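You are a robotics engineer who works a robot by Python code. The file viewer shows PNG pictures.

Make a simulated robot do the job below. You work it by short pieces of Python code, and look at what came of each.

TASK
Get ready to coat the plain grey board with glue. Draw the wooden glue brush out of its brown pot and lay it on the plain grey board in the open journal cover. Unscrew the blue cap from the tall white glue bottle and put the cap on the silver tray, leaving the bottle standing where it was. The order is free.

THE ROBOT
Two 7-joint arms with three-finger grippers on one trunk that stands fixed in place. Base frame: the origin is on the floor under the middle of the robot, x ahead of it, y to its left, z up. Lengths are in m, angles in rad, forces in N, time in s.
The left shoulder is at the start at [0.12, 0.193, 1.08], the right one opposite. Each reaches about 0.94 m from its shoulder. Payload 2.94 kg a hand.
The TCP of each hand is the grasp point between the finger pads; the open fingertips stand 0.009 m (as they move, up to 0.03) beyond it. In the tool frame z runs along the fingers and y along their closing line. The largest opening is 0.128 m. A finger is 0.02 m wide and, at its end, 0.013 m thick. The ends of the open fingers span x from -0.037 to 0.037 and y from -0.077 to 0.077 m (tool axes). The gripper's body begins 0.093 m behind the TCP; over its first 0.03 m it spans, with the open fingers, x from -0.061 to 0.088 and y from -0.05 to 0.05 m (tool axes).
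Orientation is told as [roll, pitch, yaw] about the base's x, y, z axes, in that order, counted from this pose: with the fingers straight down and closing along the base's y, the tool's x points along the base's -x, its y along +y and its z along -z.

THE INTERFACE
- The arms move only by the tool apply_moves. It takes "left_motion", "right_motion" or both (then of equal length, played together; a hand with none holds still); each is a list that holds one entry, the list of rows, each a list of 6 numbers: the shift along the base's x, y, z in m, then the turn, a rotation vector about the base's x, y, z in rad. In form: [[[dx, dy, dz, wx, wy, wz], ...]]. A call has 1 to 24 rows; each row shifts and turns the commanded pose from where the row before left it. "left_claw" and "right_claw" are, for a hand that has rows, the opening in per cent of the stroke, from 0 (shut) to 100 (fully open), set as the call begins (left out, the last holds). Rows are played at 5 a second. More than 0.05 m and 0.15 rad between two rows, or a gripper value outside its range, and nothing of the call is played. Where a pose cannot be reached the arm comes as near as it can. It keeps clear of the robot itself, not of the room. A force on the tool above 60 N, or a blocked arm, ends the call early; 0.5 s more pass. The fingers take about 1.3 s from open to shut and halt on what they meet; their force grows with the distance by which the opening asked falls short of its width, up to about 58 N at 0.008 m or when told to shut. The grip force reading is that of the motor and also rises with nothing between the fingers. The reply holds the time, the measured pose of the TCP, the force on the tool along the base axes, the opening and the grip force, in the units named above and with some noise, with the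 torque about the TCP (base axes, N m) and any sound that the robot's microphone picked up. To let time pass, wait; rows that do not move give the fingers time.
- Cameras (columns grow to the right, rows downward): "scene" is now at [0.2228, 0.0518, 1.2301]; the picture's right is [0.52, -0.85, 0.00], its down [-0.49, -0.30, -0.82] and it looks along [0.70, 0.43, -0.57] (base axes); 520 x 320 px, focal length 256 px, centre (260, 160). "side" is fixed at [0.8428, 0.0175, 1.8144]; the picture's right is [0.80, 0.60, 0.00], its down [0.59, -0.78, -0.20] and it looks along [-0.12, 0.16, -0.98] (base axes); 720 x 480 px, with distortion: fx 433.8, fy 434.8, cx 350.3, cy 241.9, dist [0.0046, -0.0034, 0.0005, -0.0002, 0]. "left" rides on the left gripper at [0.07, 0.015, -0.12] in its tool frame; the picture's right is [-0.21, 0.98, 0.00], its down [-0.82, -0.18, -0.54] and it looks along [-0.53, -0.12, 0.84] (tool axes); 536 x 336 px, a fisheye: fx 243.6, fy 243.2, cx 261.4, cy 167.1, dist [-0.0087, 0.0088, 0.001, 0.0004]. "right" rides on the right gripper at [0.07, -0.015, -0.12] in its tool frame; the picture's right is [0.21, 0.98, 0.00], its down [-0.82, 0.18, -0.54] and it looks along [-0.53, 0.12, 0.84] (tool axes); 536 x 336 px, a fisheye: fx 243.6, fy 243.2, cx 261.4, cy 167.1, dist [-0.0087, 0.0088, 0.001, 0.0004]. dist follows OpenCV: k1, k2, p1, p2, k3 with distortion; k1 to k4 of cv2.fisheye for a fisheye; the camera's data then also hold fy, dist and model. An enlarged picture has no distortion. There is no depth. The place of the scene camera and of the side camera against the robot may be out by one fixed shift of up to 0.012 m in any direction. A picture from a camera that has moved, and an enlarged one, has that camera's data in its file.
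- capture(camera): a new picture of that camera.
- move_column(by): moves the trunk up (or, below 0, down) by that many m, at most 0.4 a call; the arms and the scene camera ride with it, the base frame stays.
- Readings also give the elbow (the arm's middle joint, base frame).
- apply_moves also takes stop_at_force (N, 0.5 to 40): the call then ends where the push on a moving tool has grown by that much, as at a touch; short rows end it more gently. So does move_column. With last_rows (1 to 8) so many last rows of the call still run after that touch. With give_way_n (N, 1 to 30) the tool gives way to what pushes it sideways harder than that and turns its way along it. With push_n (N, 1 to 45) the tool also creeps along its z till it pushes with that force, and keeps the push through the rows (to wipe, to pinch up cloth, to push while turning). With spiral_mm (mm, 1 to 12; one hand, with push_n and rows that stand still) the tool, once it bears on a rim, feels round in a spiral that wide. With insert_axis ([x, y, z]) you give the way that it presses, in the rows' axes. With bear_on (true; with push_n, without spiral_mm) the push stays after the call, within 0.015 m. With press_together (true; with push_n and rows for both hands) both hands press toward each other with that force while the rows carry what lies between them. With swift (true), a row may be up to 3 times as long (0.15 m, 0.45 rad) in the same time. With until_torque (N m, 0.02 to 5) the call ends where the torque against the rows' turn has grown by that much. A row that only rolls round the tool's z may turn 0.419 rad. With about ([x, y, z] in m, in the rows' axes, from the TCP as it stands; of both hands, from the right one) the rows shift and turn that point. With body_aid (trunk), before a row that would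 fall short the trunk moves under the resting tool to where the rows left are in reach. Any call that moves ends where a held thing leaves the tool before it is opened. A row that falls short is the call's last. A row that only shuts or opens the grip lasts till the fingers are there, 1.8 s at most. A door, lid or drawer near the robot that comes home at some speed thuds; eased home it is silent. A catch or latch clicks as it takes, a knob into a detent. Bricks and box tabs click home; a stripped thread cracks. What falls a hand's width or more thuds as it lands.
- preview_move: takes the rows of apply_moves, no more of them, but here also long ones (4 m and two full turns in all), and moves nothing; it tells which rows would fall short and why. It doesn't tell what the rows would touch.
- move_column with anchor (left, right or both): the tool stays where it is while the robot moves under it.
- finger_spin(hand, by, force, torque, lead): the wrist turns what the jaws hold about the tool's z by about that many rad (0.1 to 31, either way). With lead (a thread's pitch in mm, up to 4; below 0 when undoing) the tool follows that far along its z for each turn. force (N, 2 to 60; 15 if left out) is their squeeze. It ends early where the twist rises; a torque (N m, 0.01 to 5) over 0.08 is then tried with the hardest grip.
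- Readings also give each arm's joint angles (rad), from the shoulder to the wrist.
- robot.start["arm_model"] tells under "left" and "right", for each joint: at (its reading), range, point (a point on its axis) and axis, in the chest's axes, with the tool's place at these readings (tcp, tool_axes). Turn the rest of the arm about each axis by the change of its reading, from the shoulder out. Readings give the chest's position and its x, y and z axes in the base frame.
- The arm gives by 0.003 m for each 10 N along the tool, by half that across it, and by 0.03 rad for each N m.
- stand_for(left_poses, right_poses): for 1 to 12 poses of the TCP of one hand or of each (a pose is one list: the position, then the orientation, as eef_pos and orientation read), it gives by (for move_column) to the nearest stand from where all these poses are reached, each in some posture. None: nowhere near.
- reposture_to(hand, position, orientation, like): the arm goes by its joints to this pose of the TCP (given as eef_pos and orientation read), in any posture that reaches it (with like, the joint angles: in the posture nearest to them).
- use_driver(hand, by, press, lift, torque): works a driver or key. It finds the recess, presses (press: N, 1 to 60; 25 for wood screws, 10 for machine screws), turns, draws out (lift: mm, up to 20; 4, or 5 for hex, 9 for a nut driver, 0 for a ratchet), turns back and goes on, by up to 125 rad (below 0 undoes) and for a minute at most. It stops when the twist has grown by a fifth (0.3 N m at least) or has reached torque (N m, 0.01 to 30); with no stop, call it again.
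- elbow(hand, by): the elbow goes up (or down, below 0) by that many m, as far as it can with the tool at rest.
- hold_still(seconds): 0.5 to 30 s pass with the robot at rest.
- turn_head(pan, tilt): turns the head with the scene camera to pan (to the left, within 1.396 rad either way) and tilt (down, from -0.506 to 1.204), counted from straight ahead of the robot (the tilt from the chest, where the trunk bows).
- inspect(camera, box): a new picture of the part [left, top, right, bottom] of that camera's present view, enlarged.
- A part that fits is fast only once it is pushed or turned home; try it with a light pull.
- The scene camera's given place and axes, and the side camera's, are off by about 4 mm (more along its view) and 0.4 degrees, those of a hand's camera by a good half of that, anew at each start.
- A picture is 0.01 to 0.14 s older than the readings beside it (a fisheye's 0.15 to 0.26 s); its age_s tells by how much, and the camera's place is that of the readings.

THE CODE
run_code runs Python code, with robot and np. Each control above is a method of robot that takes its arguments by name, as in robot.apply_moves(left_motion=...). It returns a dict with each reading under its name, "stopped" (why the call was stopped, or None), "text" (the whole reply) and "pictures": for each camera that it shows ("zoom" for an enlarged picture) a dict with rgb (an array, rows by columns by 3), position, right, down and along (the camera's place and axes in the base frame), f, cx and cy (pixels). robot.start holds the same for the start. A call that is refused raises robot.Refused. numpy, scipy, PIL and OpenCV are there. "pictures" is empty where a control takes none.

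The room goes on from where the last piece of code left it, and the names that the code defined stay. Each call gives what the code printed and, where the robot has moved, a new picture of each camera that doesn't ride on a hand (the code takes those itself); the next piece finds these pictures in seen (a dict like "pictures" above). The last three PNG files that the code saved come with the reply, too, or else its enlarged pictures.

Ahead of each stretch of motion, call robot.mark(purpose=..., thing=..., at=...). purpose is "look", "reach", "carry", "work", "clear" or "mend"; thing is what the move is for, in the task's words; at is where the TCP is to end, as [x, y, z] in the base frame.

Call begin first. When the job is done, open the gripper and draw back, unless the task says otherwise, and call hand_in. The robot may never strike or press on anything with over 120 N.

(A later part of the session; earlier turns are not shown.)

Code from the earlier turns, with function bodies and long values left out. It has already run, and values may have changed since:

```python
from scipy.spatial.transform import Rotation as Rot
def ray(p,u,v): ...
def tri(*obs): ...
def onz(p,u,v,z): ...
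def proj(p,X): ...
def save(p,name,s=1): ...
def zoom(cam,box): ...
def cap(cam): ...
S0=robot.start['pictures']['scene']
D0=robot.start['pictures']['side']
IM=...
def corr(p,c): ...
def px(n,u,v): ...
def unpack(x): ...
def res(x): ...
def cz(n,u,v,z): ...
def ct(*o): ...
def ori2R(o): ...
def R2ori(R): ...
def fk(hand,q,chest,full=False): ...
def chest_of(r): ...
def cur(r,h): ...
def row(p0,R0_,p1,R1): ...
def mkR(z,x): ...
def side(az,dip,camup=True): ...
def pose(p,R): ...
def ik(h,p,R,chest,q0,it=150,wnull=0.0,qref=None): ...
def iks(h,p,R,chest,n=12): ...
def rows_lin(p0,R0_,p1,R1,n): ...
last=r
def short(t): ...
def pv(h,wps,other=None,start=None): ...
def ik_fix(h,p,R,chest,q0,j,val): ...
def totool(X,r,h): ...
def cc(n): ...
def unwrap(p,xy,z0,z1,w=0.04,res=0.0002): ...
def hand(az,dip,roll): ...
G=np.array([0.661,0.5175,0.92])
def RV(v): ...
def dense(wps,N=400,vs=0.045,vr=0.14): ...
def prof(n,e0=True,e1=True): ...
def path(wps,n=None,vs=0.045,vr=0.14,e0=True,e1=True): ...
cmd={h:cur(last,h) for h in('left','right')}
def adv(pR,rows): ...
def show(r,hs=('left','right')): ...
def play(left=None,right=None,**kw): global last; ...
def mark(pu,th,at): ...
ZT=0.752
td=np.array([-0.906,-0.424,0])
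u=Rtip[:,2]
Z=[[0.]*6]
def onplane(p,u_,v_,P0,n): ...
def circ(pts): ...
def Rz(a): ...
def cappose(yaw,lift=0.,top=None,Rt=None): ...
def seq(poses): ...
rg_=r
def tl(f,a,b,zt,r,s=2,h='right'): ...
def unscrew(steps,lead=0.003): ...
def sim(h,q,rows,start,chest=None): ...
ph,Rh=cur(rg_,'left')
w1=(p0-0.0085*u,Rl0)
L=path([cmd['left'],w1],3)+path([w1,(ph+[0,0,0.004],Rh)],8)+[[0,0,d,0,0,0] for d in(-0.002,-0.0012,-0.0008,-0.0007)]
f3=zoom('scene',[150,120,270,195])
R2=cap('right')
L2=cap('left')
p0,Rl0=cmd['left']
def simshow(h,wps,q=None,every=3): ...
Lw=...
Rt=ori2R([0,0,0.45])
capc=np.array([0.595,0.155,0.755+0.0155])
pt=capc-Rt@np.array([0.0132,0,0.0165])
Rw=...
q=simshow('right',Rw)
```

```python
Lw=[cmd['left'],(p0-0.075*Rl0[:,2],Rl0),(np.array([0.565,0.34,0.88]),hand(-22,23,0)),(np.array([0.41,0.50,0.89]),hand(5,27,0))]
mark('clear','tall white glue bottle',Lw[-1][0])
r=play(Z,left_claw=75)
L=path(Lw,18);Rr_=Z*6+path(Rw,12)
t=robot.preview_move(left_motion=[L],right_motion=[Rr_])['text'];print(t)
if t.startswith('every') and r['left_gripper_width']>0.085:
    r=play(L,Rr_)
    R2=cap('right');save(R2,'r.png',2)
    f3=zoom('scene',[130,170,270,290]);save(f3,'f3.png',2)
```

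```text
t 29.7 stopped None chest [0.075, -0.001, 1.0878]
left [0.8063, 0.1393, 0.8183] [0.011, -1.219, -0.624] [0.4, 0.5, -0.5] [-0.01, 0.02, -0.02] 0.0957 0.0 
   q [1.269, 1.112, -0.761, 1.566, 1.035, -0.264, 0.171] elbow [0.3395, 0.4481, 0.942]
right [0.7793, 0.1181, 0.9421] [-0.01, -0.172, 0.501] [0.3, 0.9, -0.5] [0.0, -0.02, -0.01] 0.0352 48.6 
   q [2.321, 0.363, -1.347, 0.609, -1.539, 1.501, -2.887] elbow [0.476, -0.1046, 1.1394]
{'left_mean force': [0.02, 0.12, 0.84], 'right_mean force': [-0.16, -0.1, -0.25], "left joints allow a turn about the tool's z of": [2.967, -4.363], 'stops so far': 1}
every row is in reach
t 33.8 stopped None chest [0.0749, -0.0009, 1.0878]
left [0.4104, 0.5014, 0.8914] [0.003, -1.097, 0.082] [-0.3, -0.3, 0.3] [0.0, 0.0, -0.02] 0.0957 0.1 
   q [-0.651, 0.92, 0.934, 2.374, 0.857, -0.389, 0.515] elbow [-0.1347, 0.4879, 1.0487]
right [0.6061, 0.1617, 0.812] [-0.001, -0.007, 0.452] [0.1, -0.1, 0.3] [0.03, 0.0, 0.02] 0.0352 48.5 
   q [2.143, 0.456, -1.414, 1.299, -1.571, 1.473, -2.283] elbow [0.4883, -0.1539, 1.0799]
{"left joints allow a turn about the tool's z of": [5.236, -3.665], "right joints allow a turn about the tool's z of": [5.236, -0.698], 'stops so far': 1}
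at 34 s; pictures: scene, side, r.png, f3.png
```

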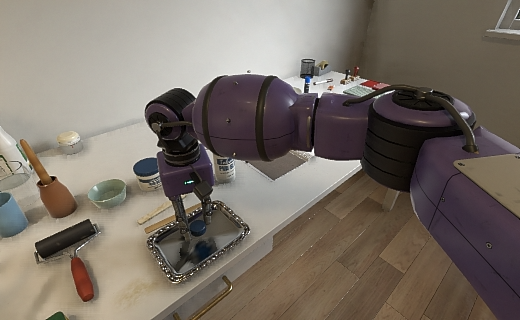

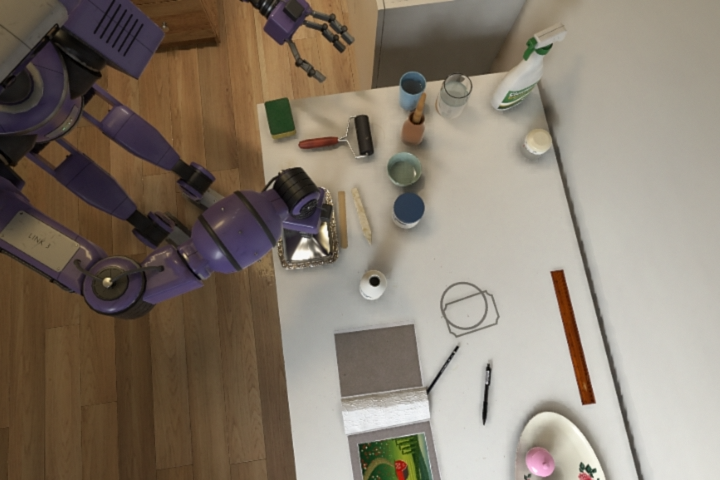

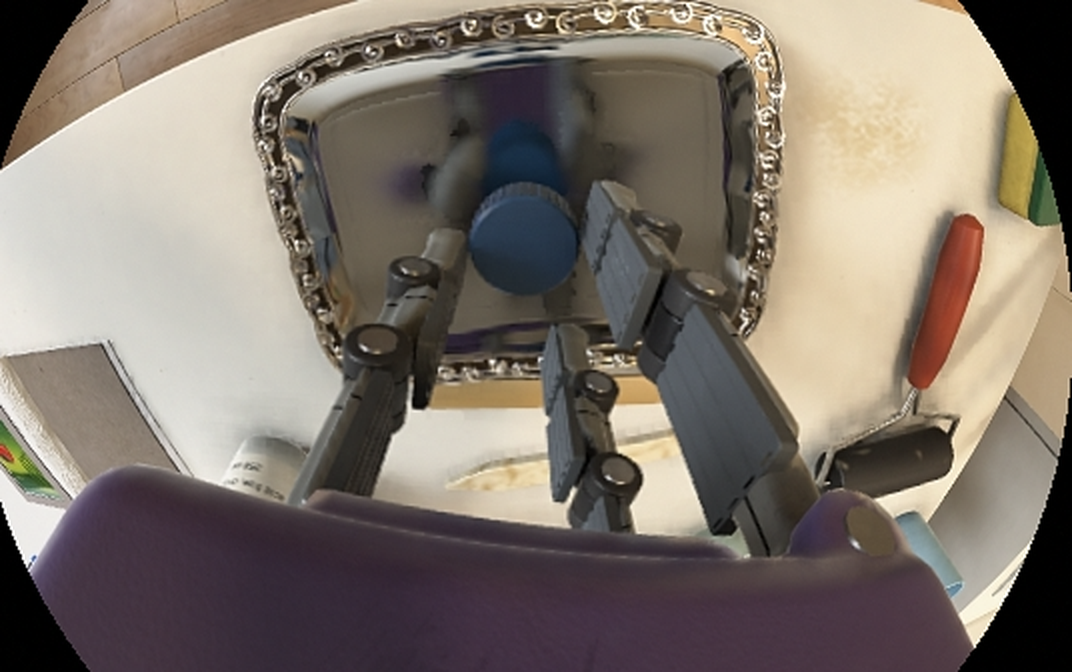

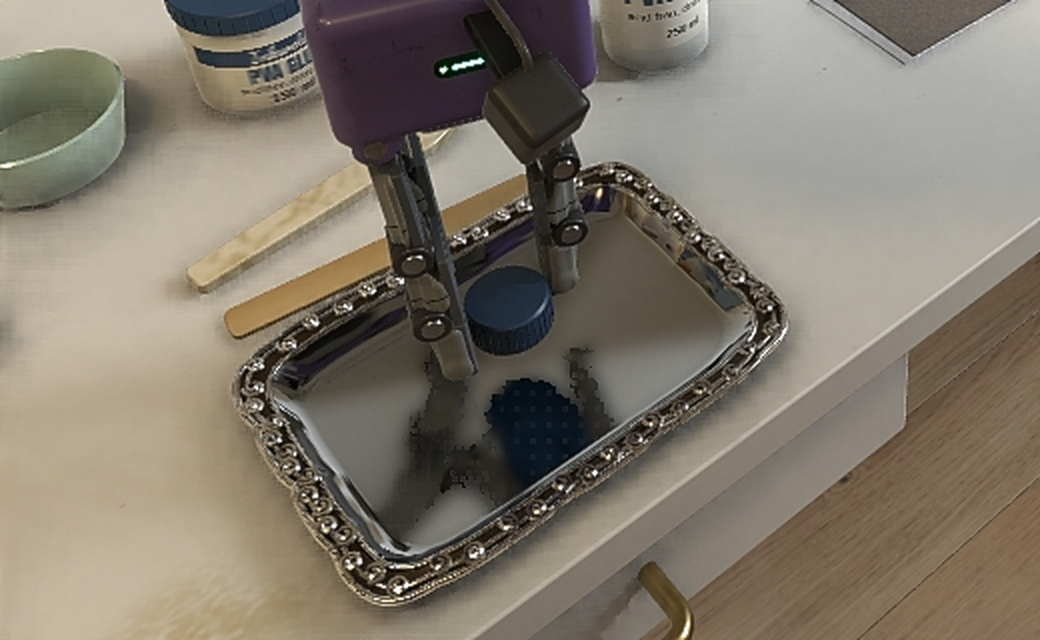

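```python
rows=[[-0.004,-0.004,-0.004,0,0,0],[-0.005,-0.005,-0.006,0,0,0],[-0.003,-0.003,-0.006,0,0,0],[0,0,-0.003,0,0,0]]+[[0,0,-0.0012,0,0,0]]*10
mark('carry','blue cap',pt+[-0.012,-0.012,0])
r=play(right=rows,stop_at_force=2.5)
f3=zoom('scene',[130,170,270,290]);save(f3,'f3.png',2)
```

```text
t 37.1 stopped stopped in row 13 (right hand): the force on the tool changed by as much as was asked; the commanded pose now lies on the row's line, as far along as the tool got chest [0.0749, -0.001, 1.0878]
left [0.4109, 0.5003, 0.89] [0.0, -1.098, 0.082] [0.2, -0.7, 0.5] [0.01, 0.01, 0.0] 0.0957 0.1 
   q [-0.651, 0.92, 0.93, 2.374, 0.857, -0.389, 0.513] elbow [-0.1324, 0.4884, 1.0493]
right [0.5941, 0.1486, 0.7845] [-0.001, -0.006, 0.451] [-0.8, -0.2, 0.2] [0.0, -0.01, 0.01] 0.0352 47.5 
   q [2.101, 0.487, -1.435, 1.374, -1.604, 1.438, -2.246] elbow [0.4866, -0.1684, 1.069]
{"right joints allow a turn about the tool's z of": [5.236, -0.698], 'stops so far': 1, 'stopped in row 13 (right hand)': "the force on the tool changed by as much as was asked; the commanded pose now lies on the row's line, as far along as the tool got"}
at 37 s; pictures: scene, side, f3.png
```

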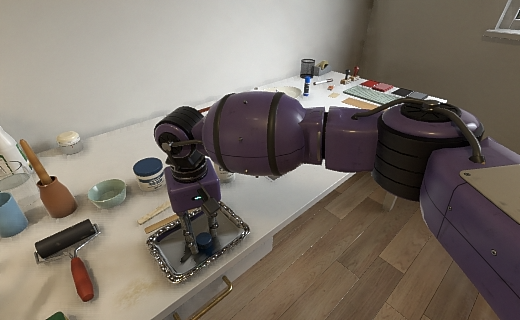

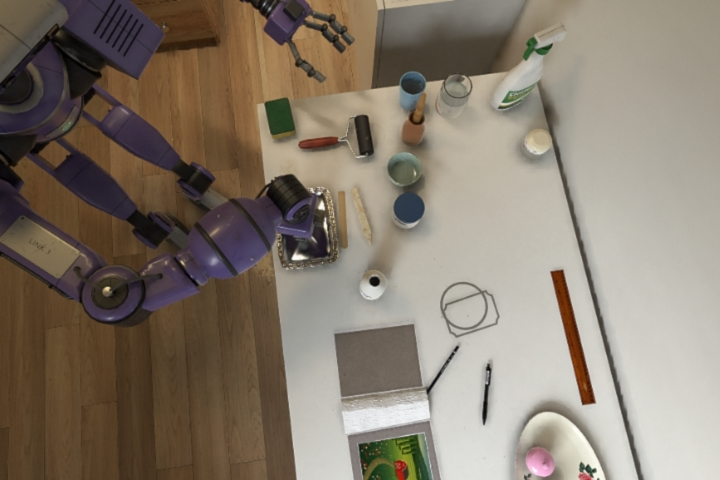

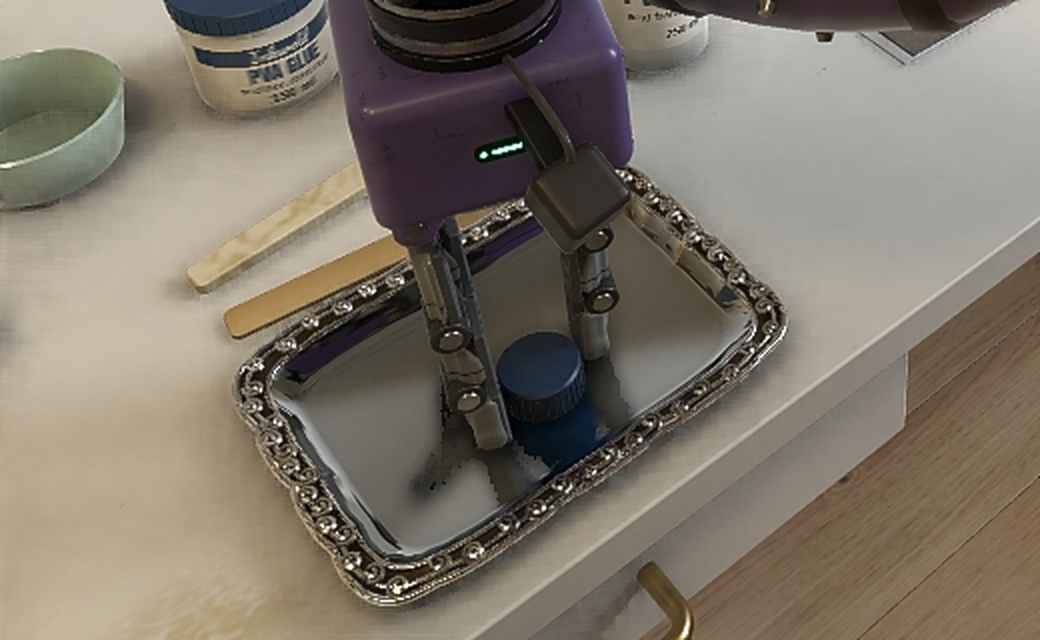

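```python
p0,Rr0=cmd['right']
AZ=58;AL=18;fw=np.array([np.cos(np.radians(AZ)),np.sin(np.radians(AZ)),0])
G=np.array([0.6614,0.5172,0.921]);Rp=RV(-fw*np.radians(2))@hand(AZ,AL,180);pg=G-0.0185*Rp[:,2]
up=(p0+[0,0.004,0.045],Rr0)
rows1=Z+path([cmd['right'],up],3)
wps=[up,(np.array([0.59,0.29,0.905]),hand((AZ+26)/2,55,90)),(pg-0.065*Rp[:,2],Rp)]
rows2=path(wps,vr=0.148);print(len(rows2))
if len(rows2)>24: rows2=path(wps,24,e0=False)
print(np.linalg.norm(np.array(rows2)[:,3:],axis=1).max())
q2=simshow('right',[cmd['right']]+wps+[(pg,Rp)],every=5)
mark('clear','blue cap',up[0])
r=play(right=rows1,right_claw=40)
t=robot.preview_move(right_motion=[rows2])['text'];print(t)
if t.startswith('every') and not r['stopped']:
    mark('reach','wooden glue brush',pg)
    r=play(right=rows2);r4=r
R2=cap('right');save(R2,'r.png',2)
f1=zoom('right',[190,20,350,220]);save(f1,'f1.png',2)
```

```text
22
0.14717675666775934
right 27 rows
   0 [ 2.12  0.49 -1.42  1.38 -1.59  1.46 -2.24] [ 0.489 -0.17   1.076] 0.0
   5 [ 2.22  0.5  -1.35  1.51 -1.69  1.36 -1.63] [ 0.488 -0.163  1.114] 0.0
   10 [ 2.2   0.44 -1.33  1.59 -1.98  1.26 -0.82] [ 0.487 -0.145  1.103] 0.0
   15 [ 2.08  0.39 -1.21  1.62 -2.24  1.18 -0.16] [ 0.484 -0.137  1.058] 0.0
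   20 [ 1.87  0.3  -1.04  1.61 -2.55  1.    0.35] [ 0.467 -0.129  0.978] 0.0
   25 [ 1.87 -0.06 -0.93  1.02 -2.75  0.59  0.55] [ 0.417 -0.014  0.96 ] 0.0001
   26 [ 1.89 -0.08 -0.94  0.94 -2.73  0.55  0.54] [ 0.413 -0.003  0.966] 0.0
t 38.9 stopped None chest [0.0749, -0.0009, 1.088]
left [0.411, 0.5004, 0.8899] [0.0, -1.098, 0.082] [0.2, -0.4, 0.3] [0.03, -0.01, 0.0] 0.0957 0.0 
   q [-0.649, 0.92, 0.93, 2.374, 0.855, -0.389, 0.513] elbow [-0.1324, 0.4884, 1.0493]
right [0.5946, 0.1526, 0.8304] [-0.001, -0.006, 0.451] [1.0, 0.1, 0.4] [-0.01, -0.03, 0.01] 0.0515 0.1 
   q [2.119, 0.489, -1.333, 1.375, -1.607, 1.543, -2.246] elbow [0.4875, -0.1679, 1.0775]
{"right joints allow a turn about the tool's z of": [5.236, -0.698], 'stops so far': 1}
every row is in reach
t 43.6 stopped None chest [0.0749, -0.0008, 1.088]
left [0.411, 0.5004, 0.89] [0.002, -1.097, 0.081] [-0.7, -0.1, 0.1] [0.02, -0.02, 0.01] 0.0957 0.1 
   q [-0.649, 0.92, 0.93, 2.374, 0.855, -0.389, 0.515] elbow [-0.1324, 0.4884, 1.0493]
right [0.62, 0.4524, 0.9484] [0.101, 1.259, -2.032] [0.0, 0.3, 1.0] [0.01, 0.01, -0.01] 0.0515 0.0 
   q [1.71, 0.002, -0.813, 1.326, -2.815, 0.787, 0.463] elbow [0.4096, -0.0499, 0.9141]
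{"right joints allow a turn about the tool's z of": [2.793, -1.222], 'stops so far': 1}
at 44 s; pictures: scene, side, r.png, f1.png
```

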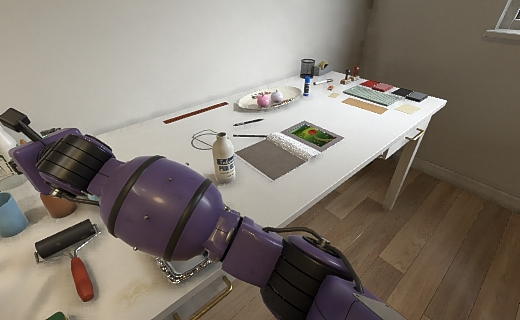

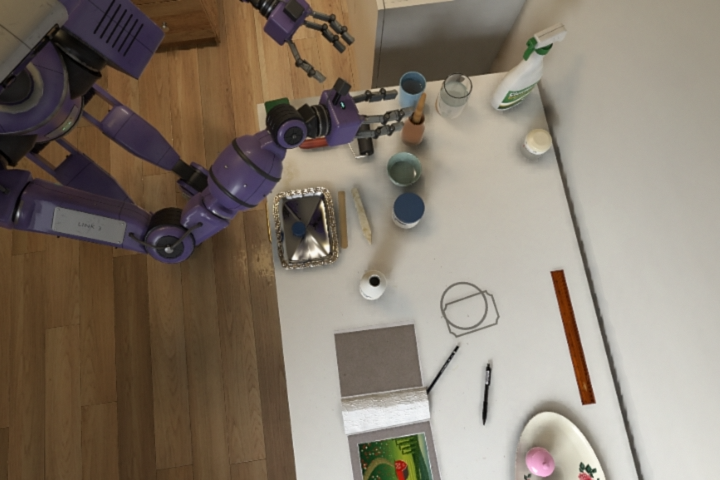

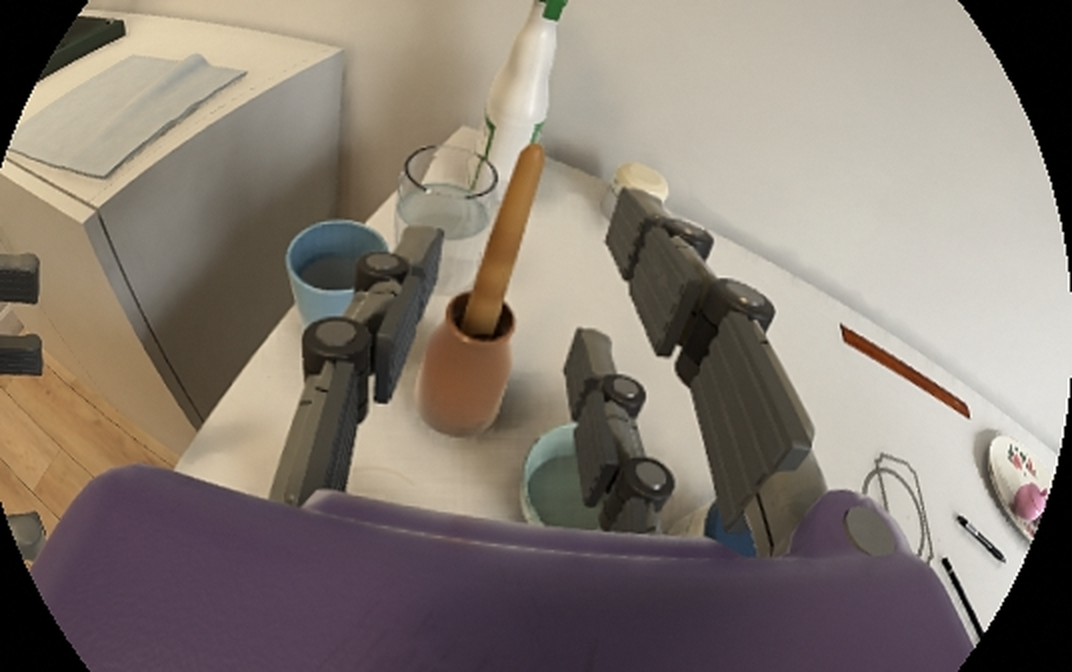

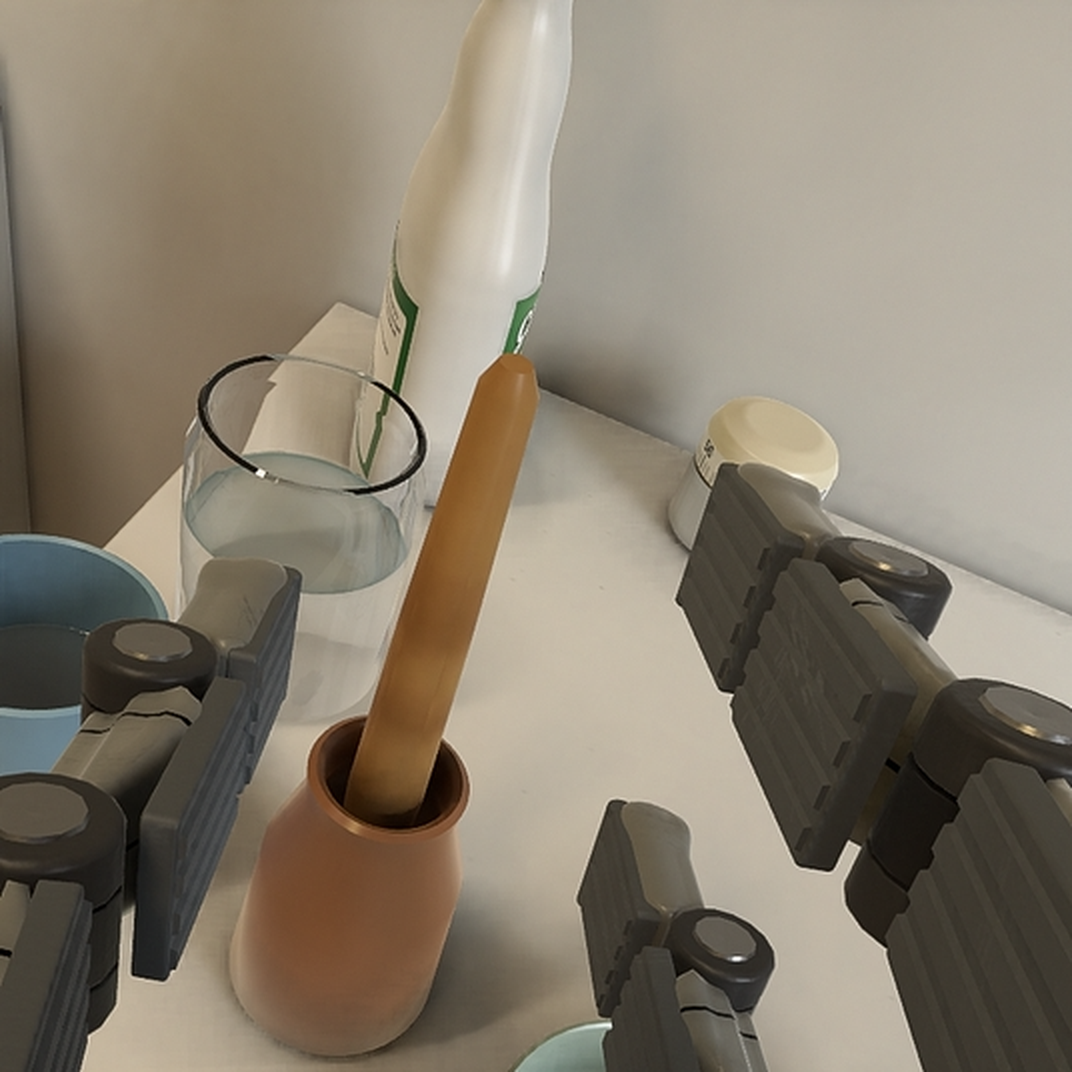

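```python
def rcorr(f,r):
    q=dict(f);q['position']=np.array(f['position'])+cur(r,'right')[1]@np.array([0.0013,0.0023,0]);return q
fc=rcorr(f1,r4)
print('tip',onz(fc,515/2,358/2,0.9587),'mouth',onz(fc,388/2,777/2,0.8465))
print(tri((fc,515/2,358/2),(cc('dE'),*px('dE',583,137)),(cc('rC'),*px('rC',977,786))),tri((fc,388/2,777/2),(cc('dE'),*px('dE',504,398)),(cc('rC'),*px('rC',408,549))))
save(unwrap(fc,(0.6614,0.5172),0.79,0.97),'u1.png')
print(totool(G,r4,'right'),cmd['right'][0],r4['right_eef_pos'],Rot.from_matrix(cur(r4,'right')[1]@cmd['right'][1].T).as_rotvec())
Rq=hand(8,72,0);pq=np.array([0.857,-0.003,0.772])-0.0185*Rq[:,2]
print(pv('right',[(pg,Rp,3),(pg+[0,0,0.115],Rp,4),([0.76,0.3,1.03],hand(38,32,120),3),([0.81,0.1,1.0],hand(20,48,60),3),([0.83,0.0,0.87],hand(8,67,0),3),(pq,Rq,5)]))
```

```text
tip [0.6634 0.5233 0.9587] mouth [0.6622 0.5258 0.8465]
(array([0.6605, 0.5182, 0.9596]), [0.002, 0.0014, 0.0014]) (array([0.6612, 0.5206, 0.8472]), [0.0039, 0.0034, 0.0005])
[-0.0026  0.      0.0816] [0.6186 0.4503 0.9468] [0.62, 0.4524, 0.9484] [0.0054 0.0013 0.0013]
every row is in reach
at 44 s; pictures: scene, side, u1.png
```

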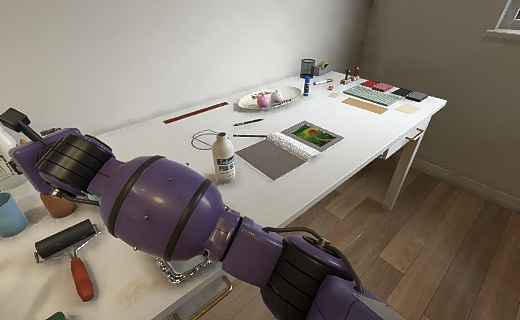

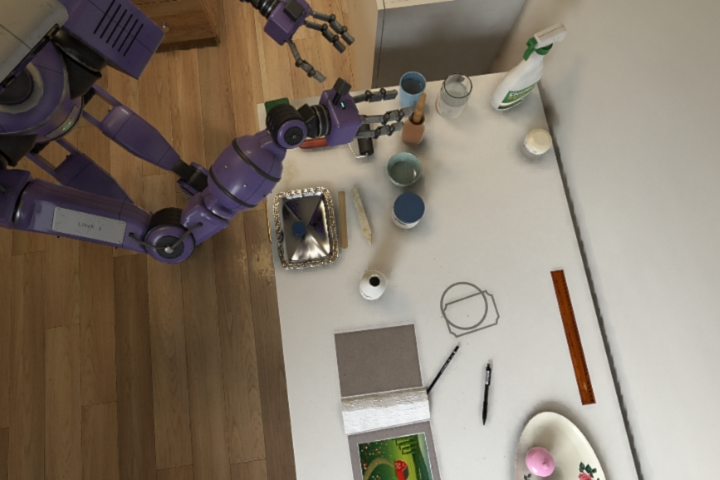

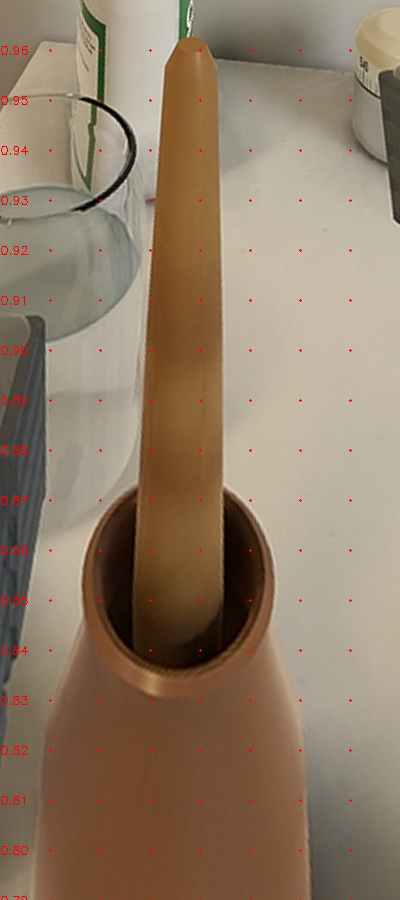

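```python
pg2=pg-0.002*Rp[:,1]
mark('reach','wooden glue brush',pg2)
r=play(right=path([cmd['right'],(pg2,Rp)],vs=0.02));r5=r
f1=zoom('right',[190,60,350,200]);save(f1,'f1.png',2)
z1=zoom('side',[350,70,450,150]);save(z1,'z1.png',1.5)
```

```text
t 44.8 stopped None chest [0.0749, -0.0008, 1.088]
left [0.411, 0.5004, 0.8899] [0.002, -1.097, 0.081] [0.2, -0.8, 0.2] [0.0, 0.0, -0.01] 0.0957 0.1 
   q [-0.649, 0.92, 0.93, 2.374, 0.855, -0.391, 0.515] elbow [-0.135, 0.4859, 1.0492]
right [0.6511, 0.5038, 0.9272] [0.109, 1.258, -2.025] [0.3, 0.7, -1.2] [0.0, 0.02, -0.01] 0.0515 0.1 
   q [1.831, -0.131, -0.81, 0.942, -2.765, 0.576, 0.405] elbow [0.4008, 0.0079, 0.9487]
{"right joints allow a turn about the tool's z of": [0.524, -1.047], 'stops so far': 1}
at 45 s; pictures: scene, side, f1.png, z1.png
```

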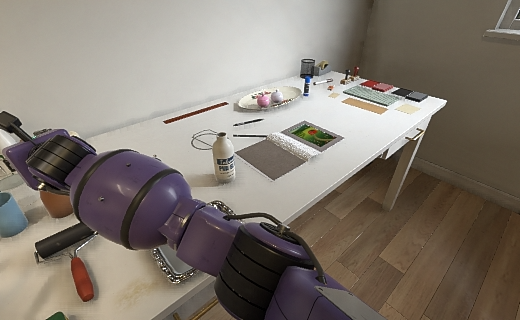

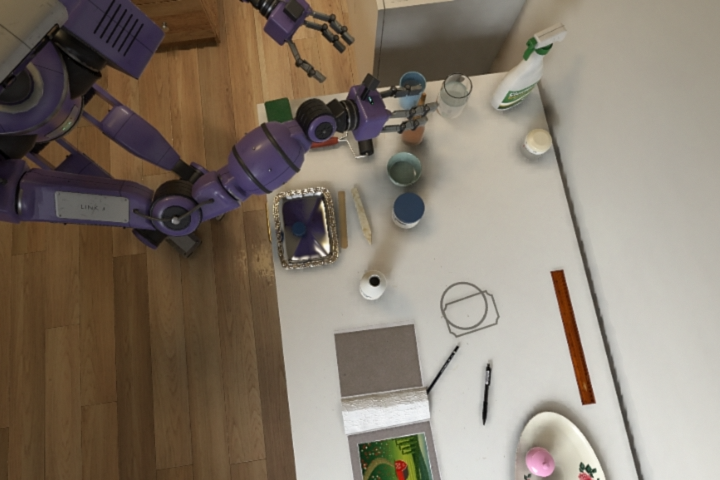

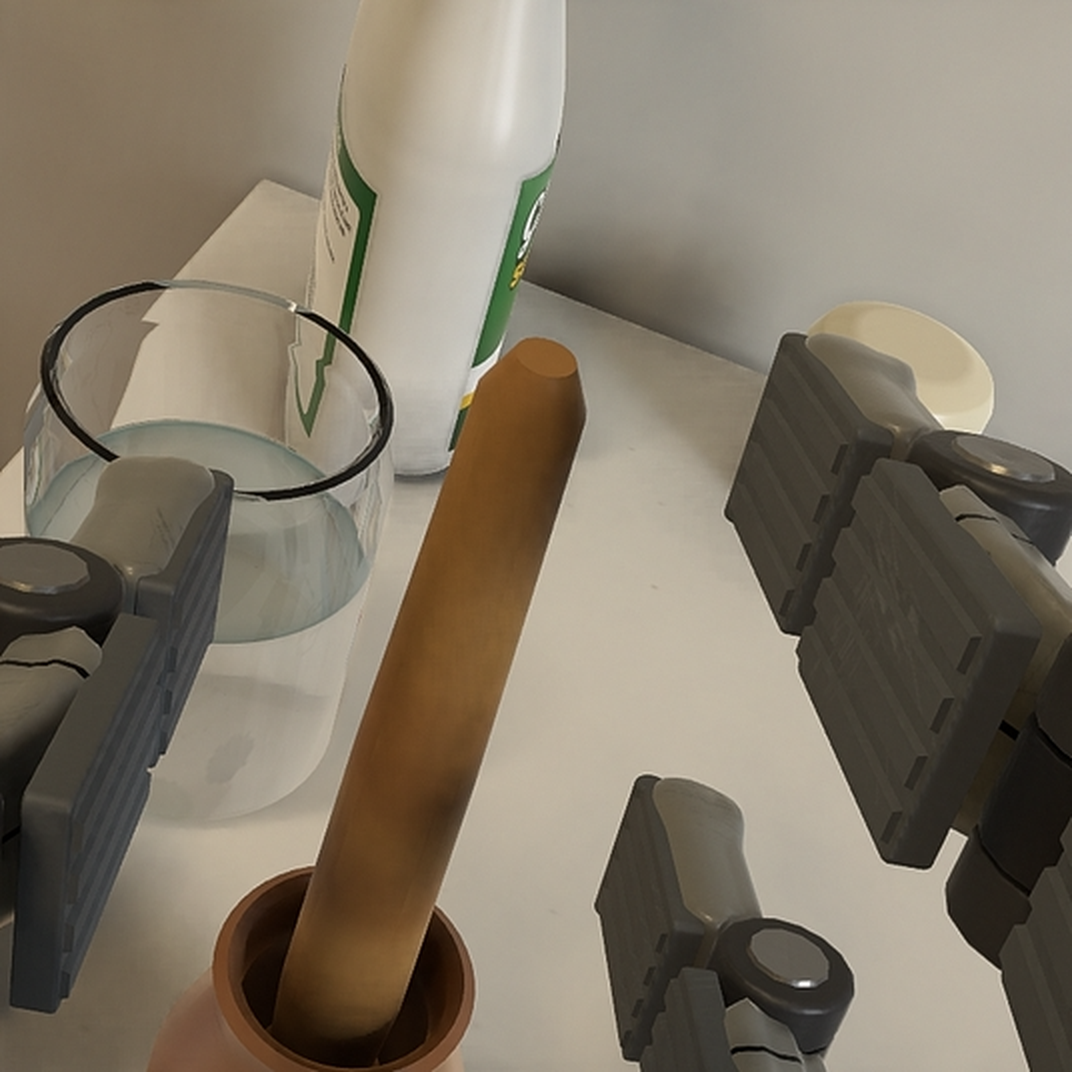

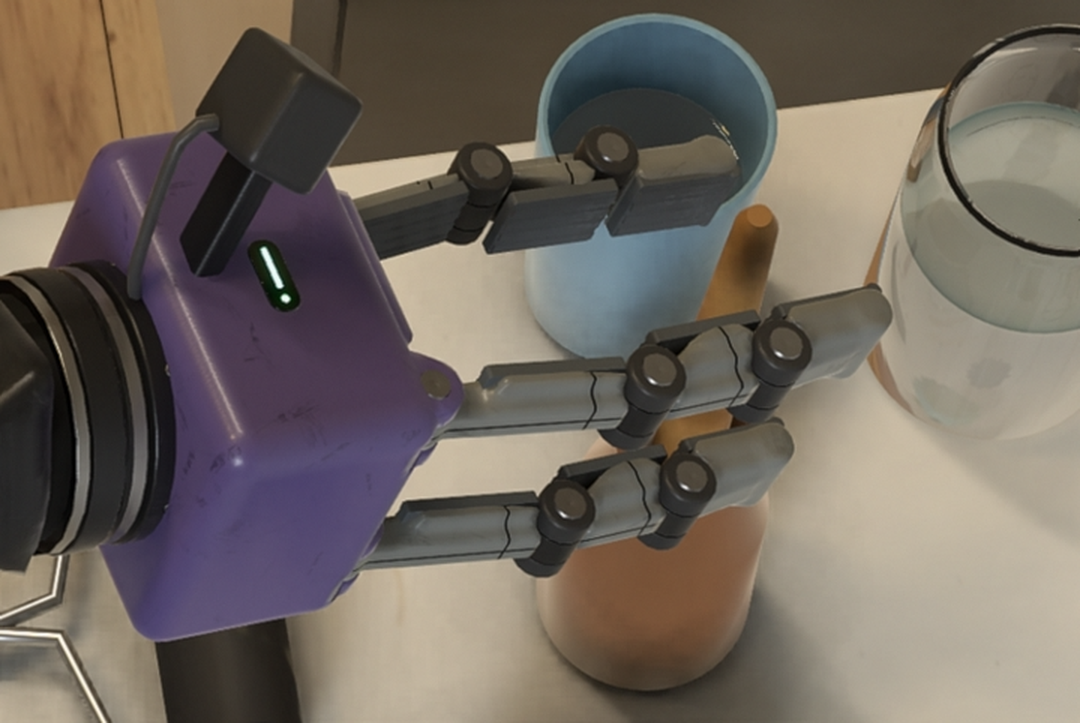

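```python
IM['z1']=(z1,1.5,1)
tipw,e=tri((f1,546/2,357/2),(cc('z1'),*px('z1',759,216)));print(tipw,e,totool(tipw,r5,'right'))
for nm,a,b in(('upper finger corner',(785,337),(876,286)),('lower finger corner',(638,779),(780,420))):
    X_,e=tri((f1,a[0]/2,a[1]/2),(cc('z1'),*px('z1',*b)));print(nm,totool(X_,r5,'right'),e)
p_,R_=cur(r5,'right')
for a,b in ((455,640),(391,860),(346,985)):
    X_=onplane(f1,a/2,b/2,tipw,fw);print(X_,totool(X_,r5,'right'))
```

```text
[0.6605 0.5203 0.9569] [0.0028, 0.0028] [0.0341 0.0002 0.009 ]
upper finger corner [0.0356 0.0255 0.03  ] [0.0026, 0.0026]
lower finger corner [-0.0199  0.0255  0.0318] [0.0024, 0.0024]
[0.6587 0.5214 0.9236] [ 0.0024 -0.0029  0.0191]
[0.6596 0.5209 0.8837] [-0.0355 -0.0033  0.0313]
[0.6592 0.5211 0.8528] [-0.0649 -0.0047  0.0408]
at 45 s; pictures: none, as the robot has not moved
```

```python
mark('reach','wooden glue brush',pg2)
r=play(right=Z,right_claw=8);r6=r
f1=zoom('right',[170,70,350,230]);save(f1,'f1.png',2)
z1=zoom('side',[350,70,450,150]);save(z1,'z1.png',1.5)
```

```text
t 45.7 stopped None chest [0.0749, -0.001, 1.088]
left [0.411, 0.5003, 0.89] [0.002, -1.099, 0.079] [-0.3, 0.3, 0.0] [-0.05, 0.05, 0.01] 0.0957 0.2 
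   q [-0.649, 0.92, 0.93, 2.374, 0.855, -0.389, 0.513] elbow [-0.1315, 0.4879, 1.0461]
right [0.6511, 0.5033, 0.9281] [0.108, 1.259, -2.025] [-0.5, 0.0, 0.8] [-0.05, 0.04, 0.02] 0.0138 17.6 
   q [1.829, -0.131, -0.81, 0.946, -2.768, 0.578, 0.407] elbow [0.398, 0.0037, 0.9484]
{'left_mean force': [-0.06, -0.03, 0.0], 'right_mean force': [-0.13, -0.1, -0.06], "right joints allow a turn about the tool's z of": [0.524, -1.047], 'stops so far': 1}
at 46 s; pictures: scene, side, f1.png, z1.png
```

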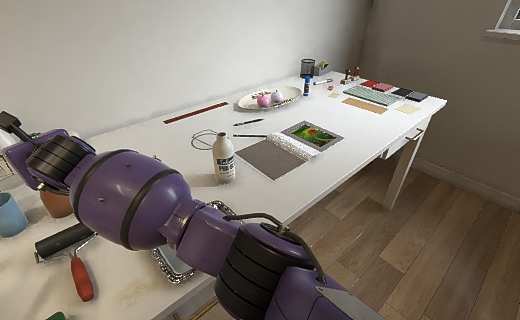

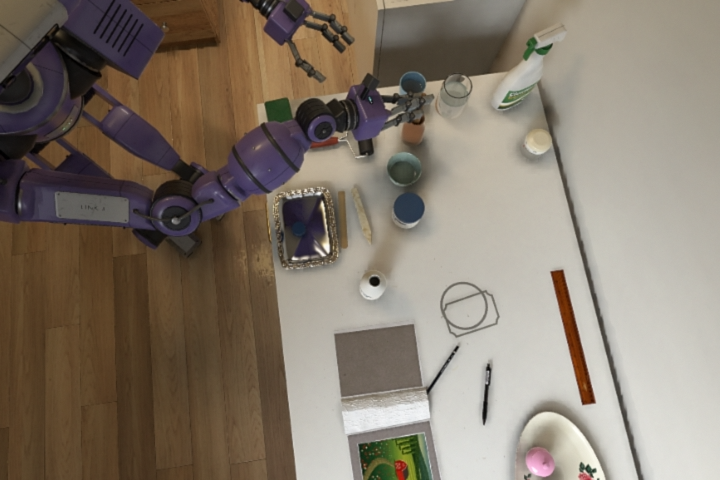

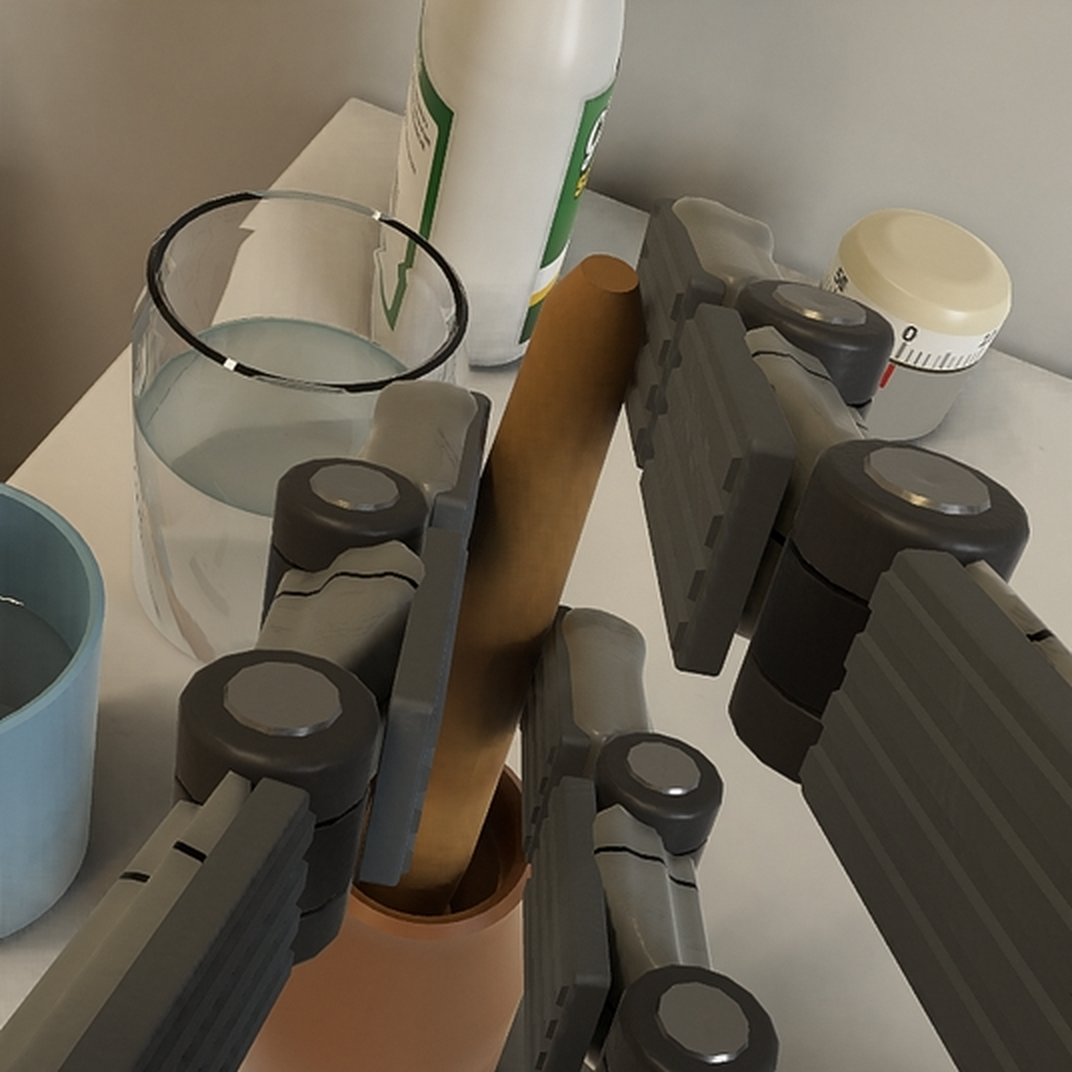

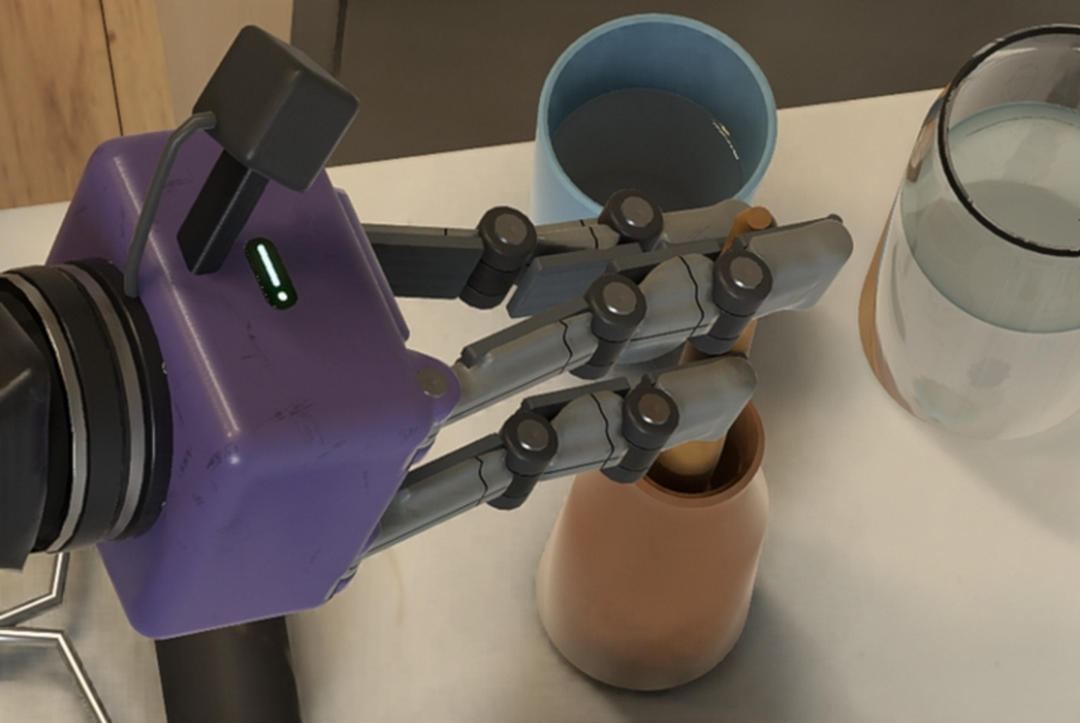

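```python
mark('work','wooden glue brush',pg2+[0,0,0.112])
r=play(right=[[0,0,d,0,0,0] for d in (0.003,0.006,0.008,0.008,0.008,0.008,0.007)])
f1=zoom('right',[170,110,330,270]);save(f1,'f1.png',1.5)
z1=zoom('side',[350,60,460,150]);save(z1,'z1.png',1.5)
l1=cap('left');save(l1,'l.png',2)
```

```text
t 47.4 stopped None chest [0.0748, -0.001, 1.088]
left [0.4109, 0.5003, 0.89] [0.002, -1.099, 0.079] [-0.6, 0.2, 0.6] [0.0, 0.03, 0.04] 0.0957 0.1 
   q [-0.649, 0.92, 0.93, 2.374, 0.855, -0.389, 0.513] elbow [-0.1315, 0.4879, 1.0461]
right [0.6499, 0.5052, 0.976] [0.108, 1.258, -2.026] [-0.4, -1.0, -0.1] [-0.01, -0.01, 0.0] 0.0138 17.0 
   q [1.899, -0.117, -0.777, 0.981, -2.716, 0.656, 0.396] elbow [0.4087, 0.0096, 0.9739]
{"right joints allow a turn about the tool's z of": [0.349, -0.698], 'stops so far': 1}
at 47 s; pictures: scene, side, f1.png, z1.png, l.png
```

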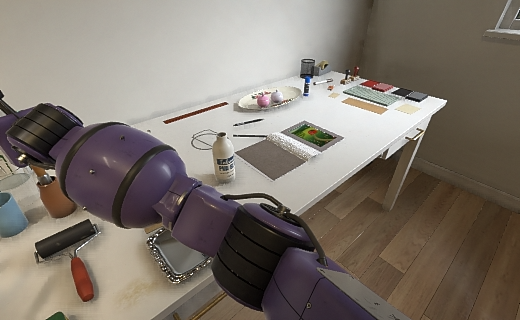

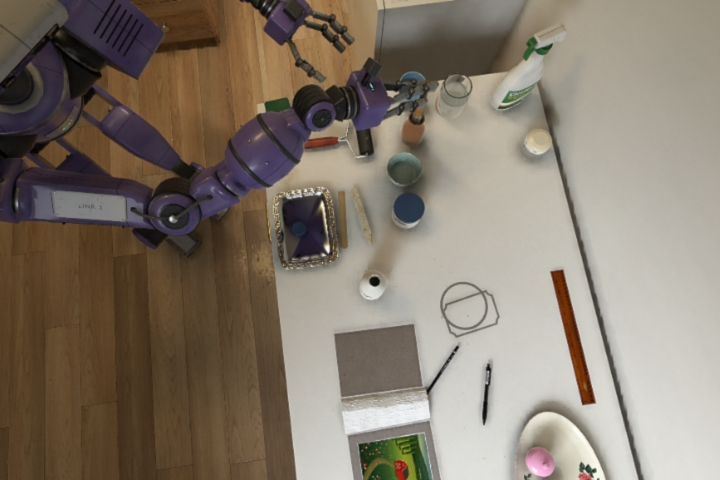

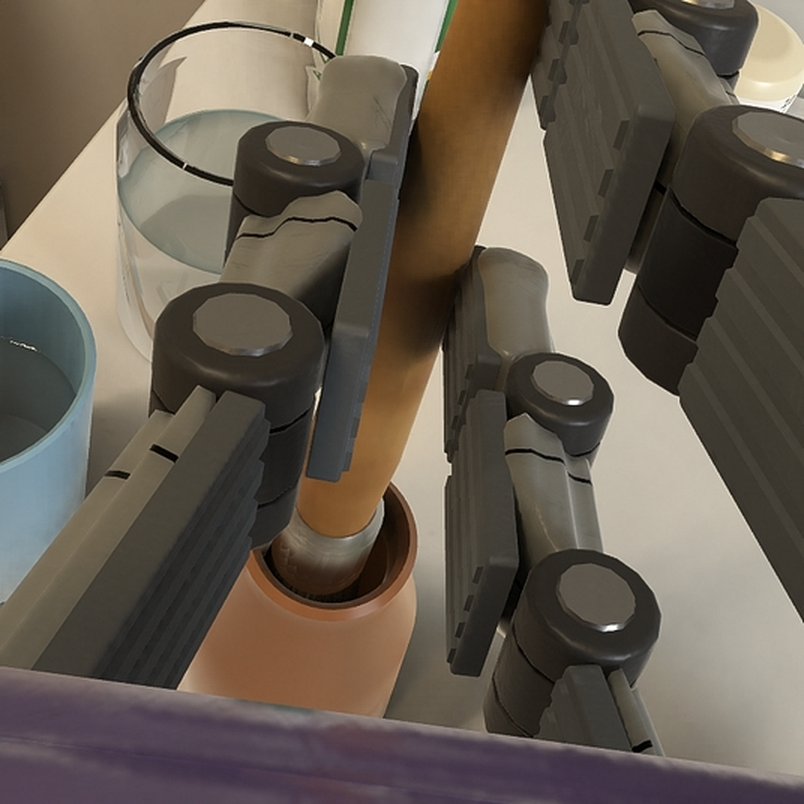

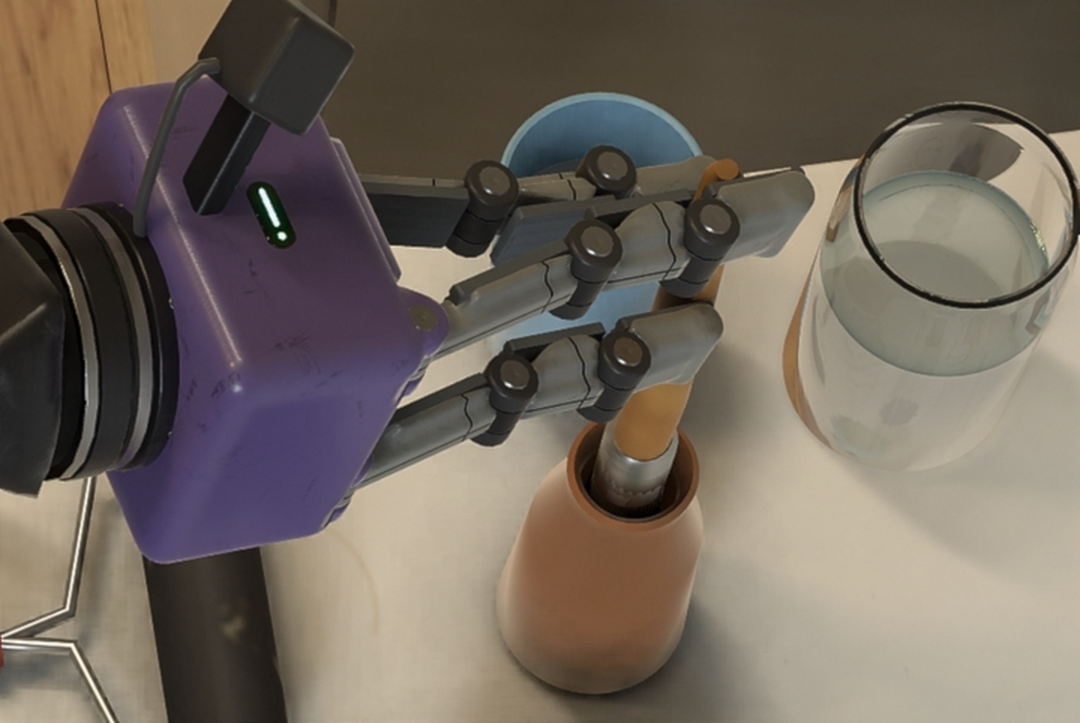

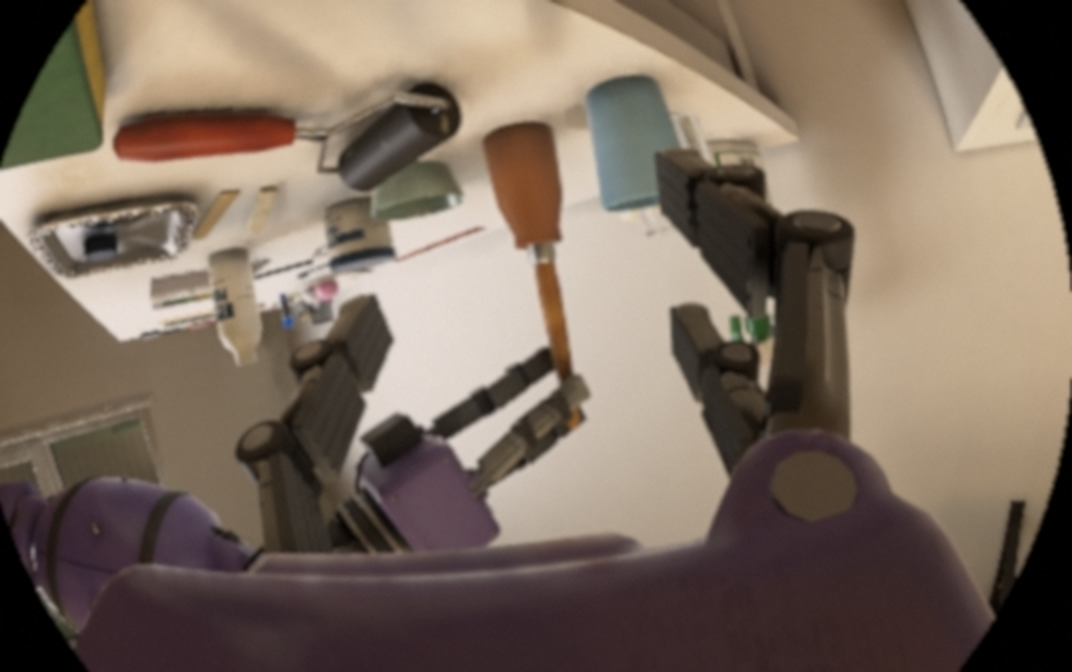

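```python
rt=np.array([fw[1],-fw[0],0])
rows=[[float(v) for v in np.r_[rt*s+[0,0,d],0,0,0]] for s,d in ((0.001,0.005),(0.001,0.009),(0.0005,0.011),(0.0005,0.012),(0,0.013),(0,0.012))]
mark('work','wooden glue brush',pg2+[0,0,0.11])
r=play(right=rows);r7=r
l1=zoom('left',[225,55,315,225]);save(l1,'l.png',2)
s1=zoom('scene',[0,95,110,220]);save(s1,'s1.png',2)
f1=zoom('right',[170,110,330,270]);save(f1,'f1.png',1.5)
```

```text
t 49.0 stopped None chest [0.0749, -0.001, 1.088]
left [0.411, 0.5003, 0.89] [0.002, -1.099, 0.079] [-0.1, 0.6, 0.7] [0.01, -0.02, 0.06] 0.0957 0.0 
   q [-0.649, 0.92, 0.93, 2.374, 0.855, -0.389, 0.513] elbow [-0.1315, 0.4879, 1.0461]
right [0.6538, 0.5007, 1.0365] [0.108, 1.258, -2.026] [-0.1, -0.6, 0.2] [-0.03, -0.03, 0.0] 0.0138 17.3 
   q [1.997, -0.098, -0.731, 0.993, -2.641, 0.735, 0.375] elbow [0.4171, 0.0095, 1.0083]
{"right joints allow a turn about the tool's z of": [0.175, -0.349], 'stops so far': 1}
at 49 s; pictures: scene, side, l.png, s1.png, f1.png
```

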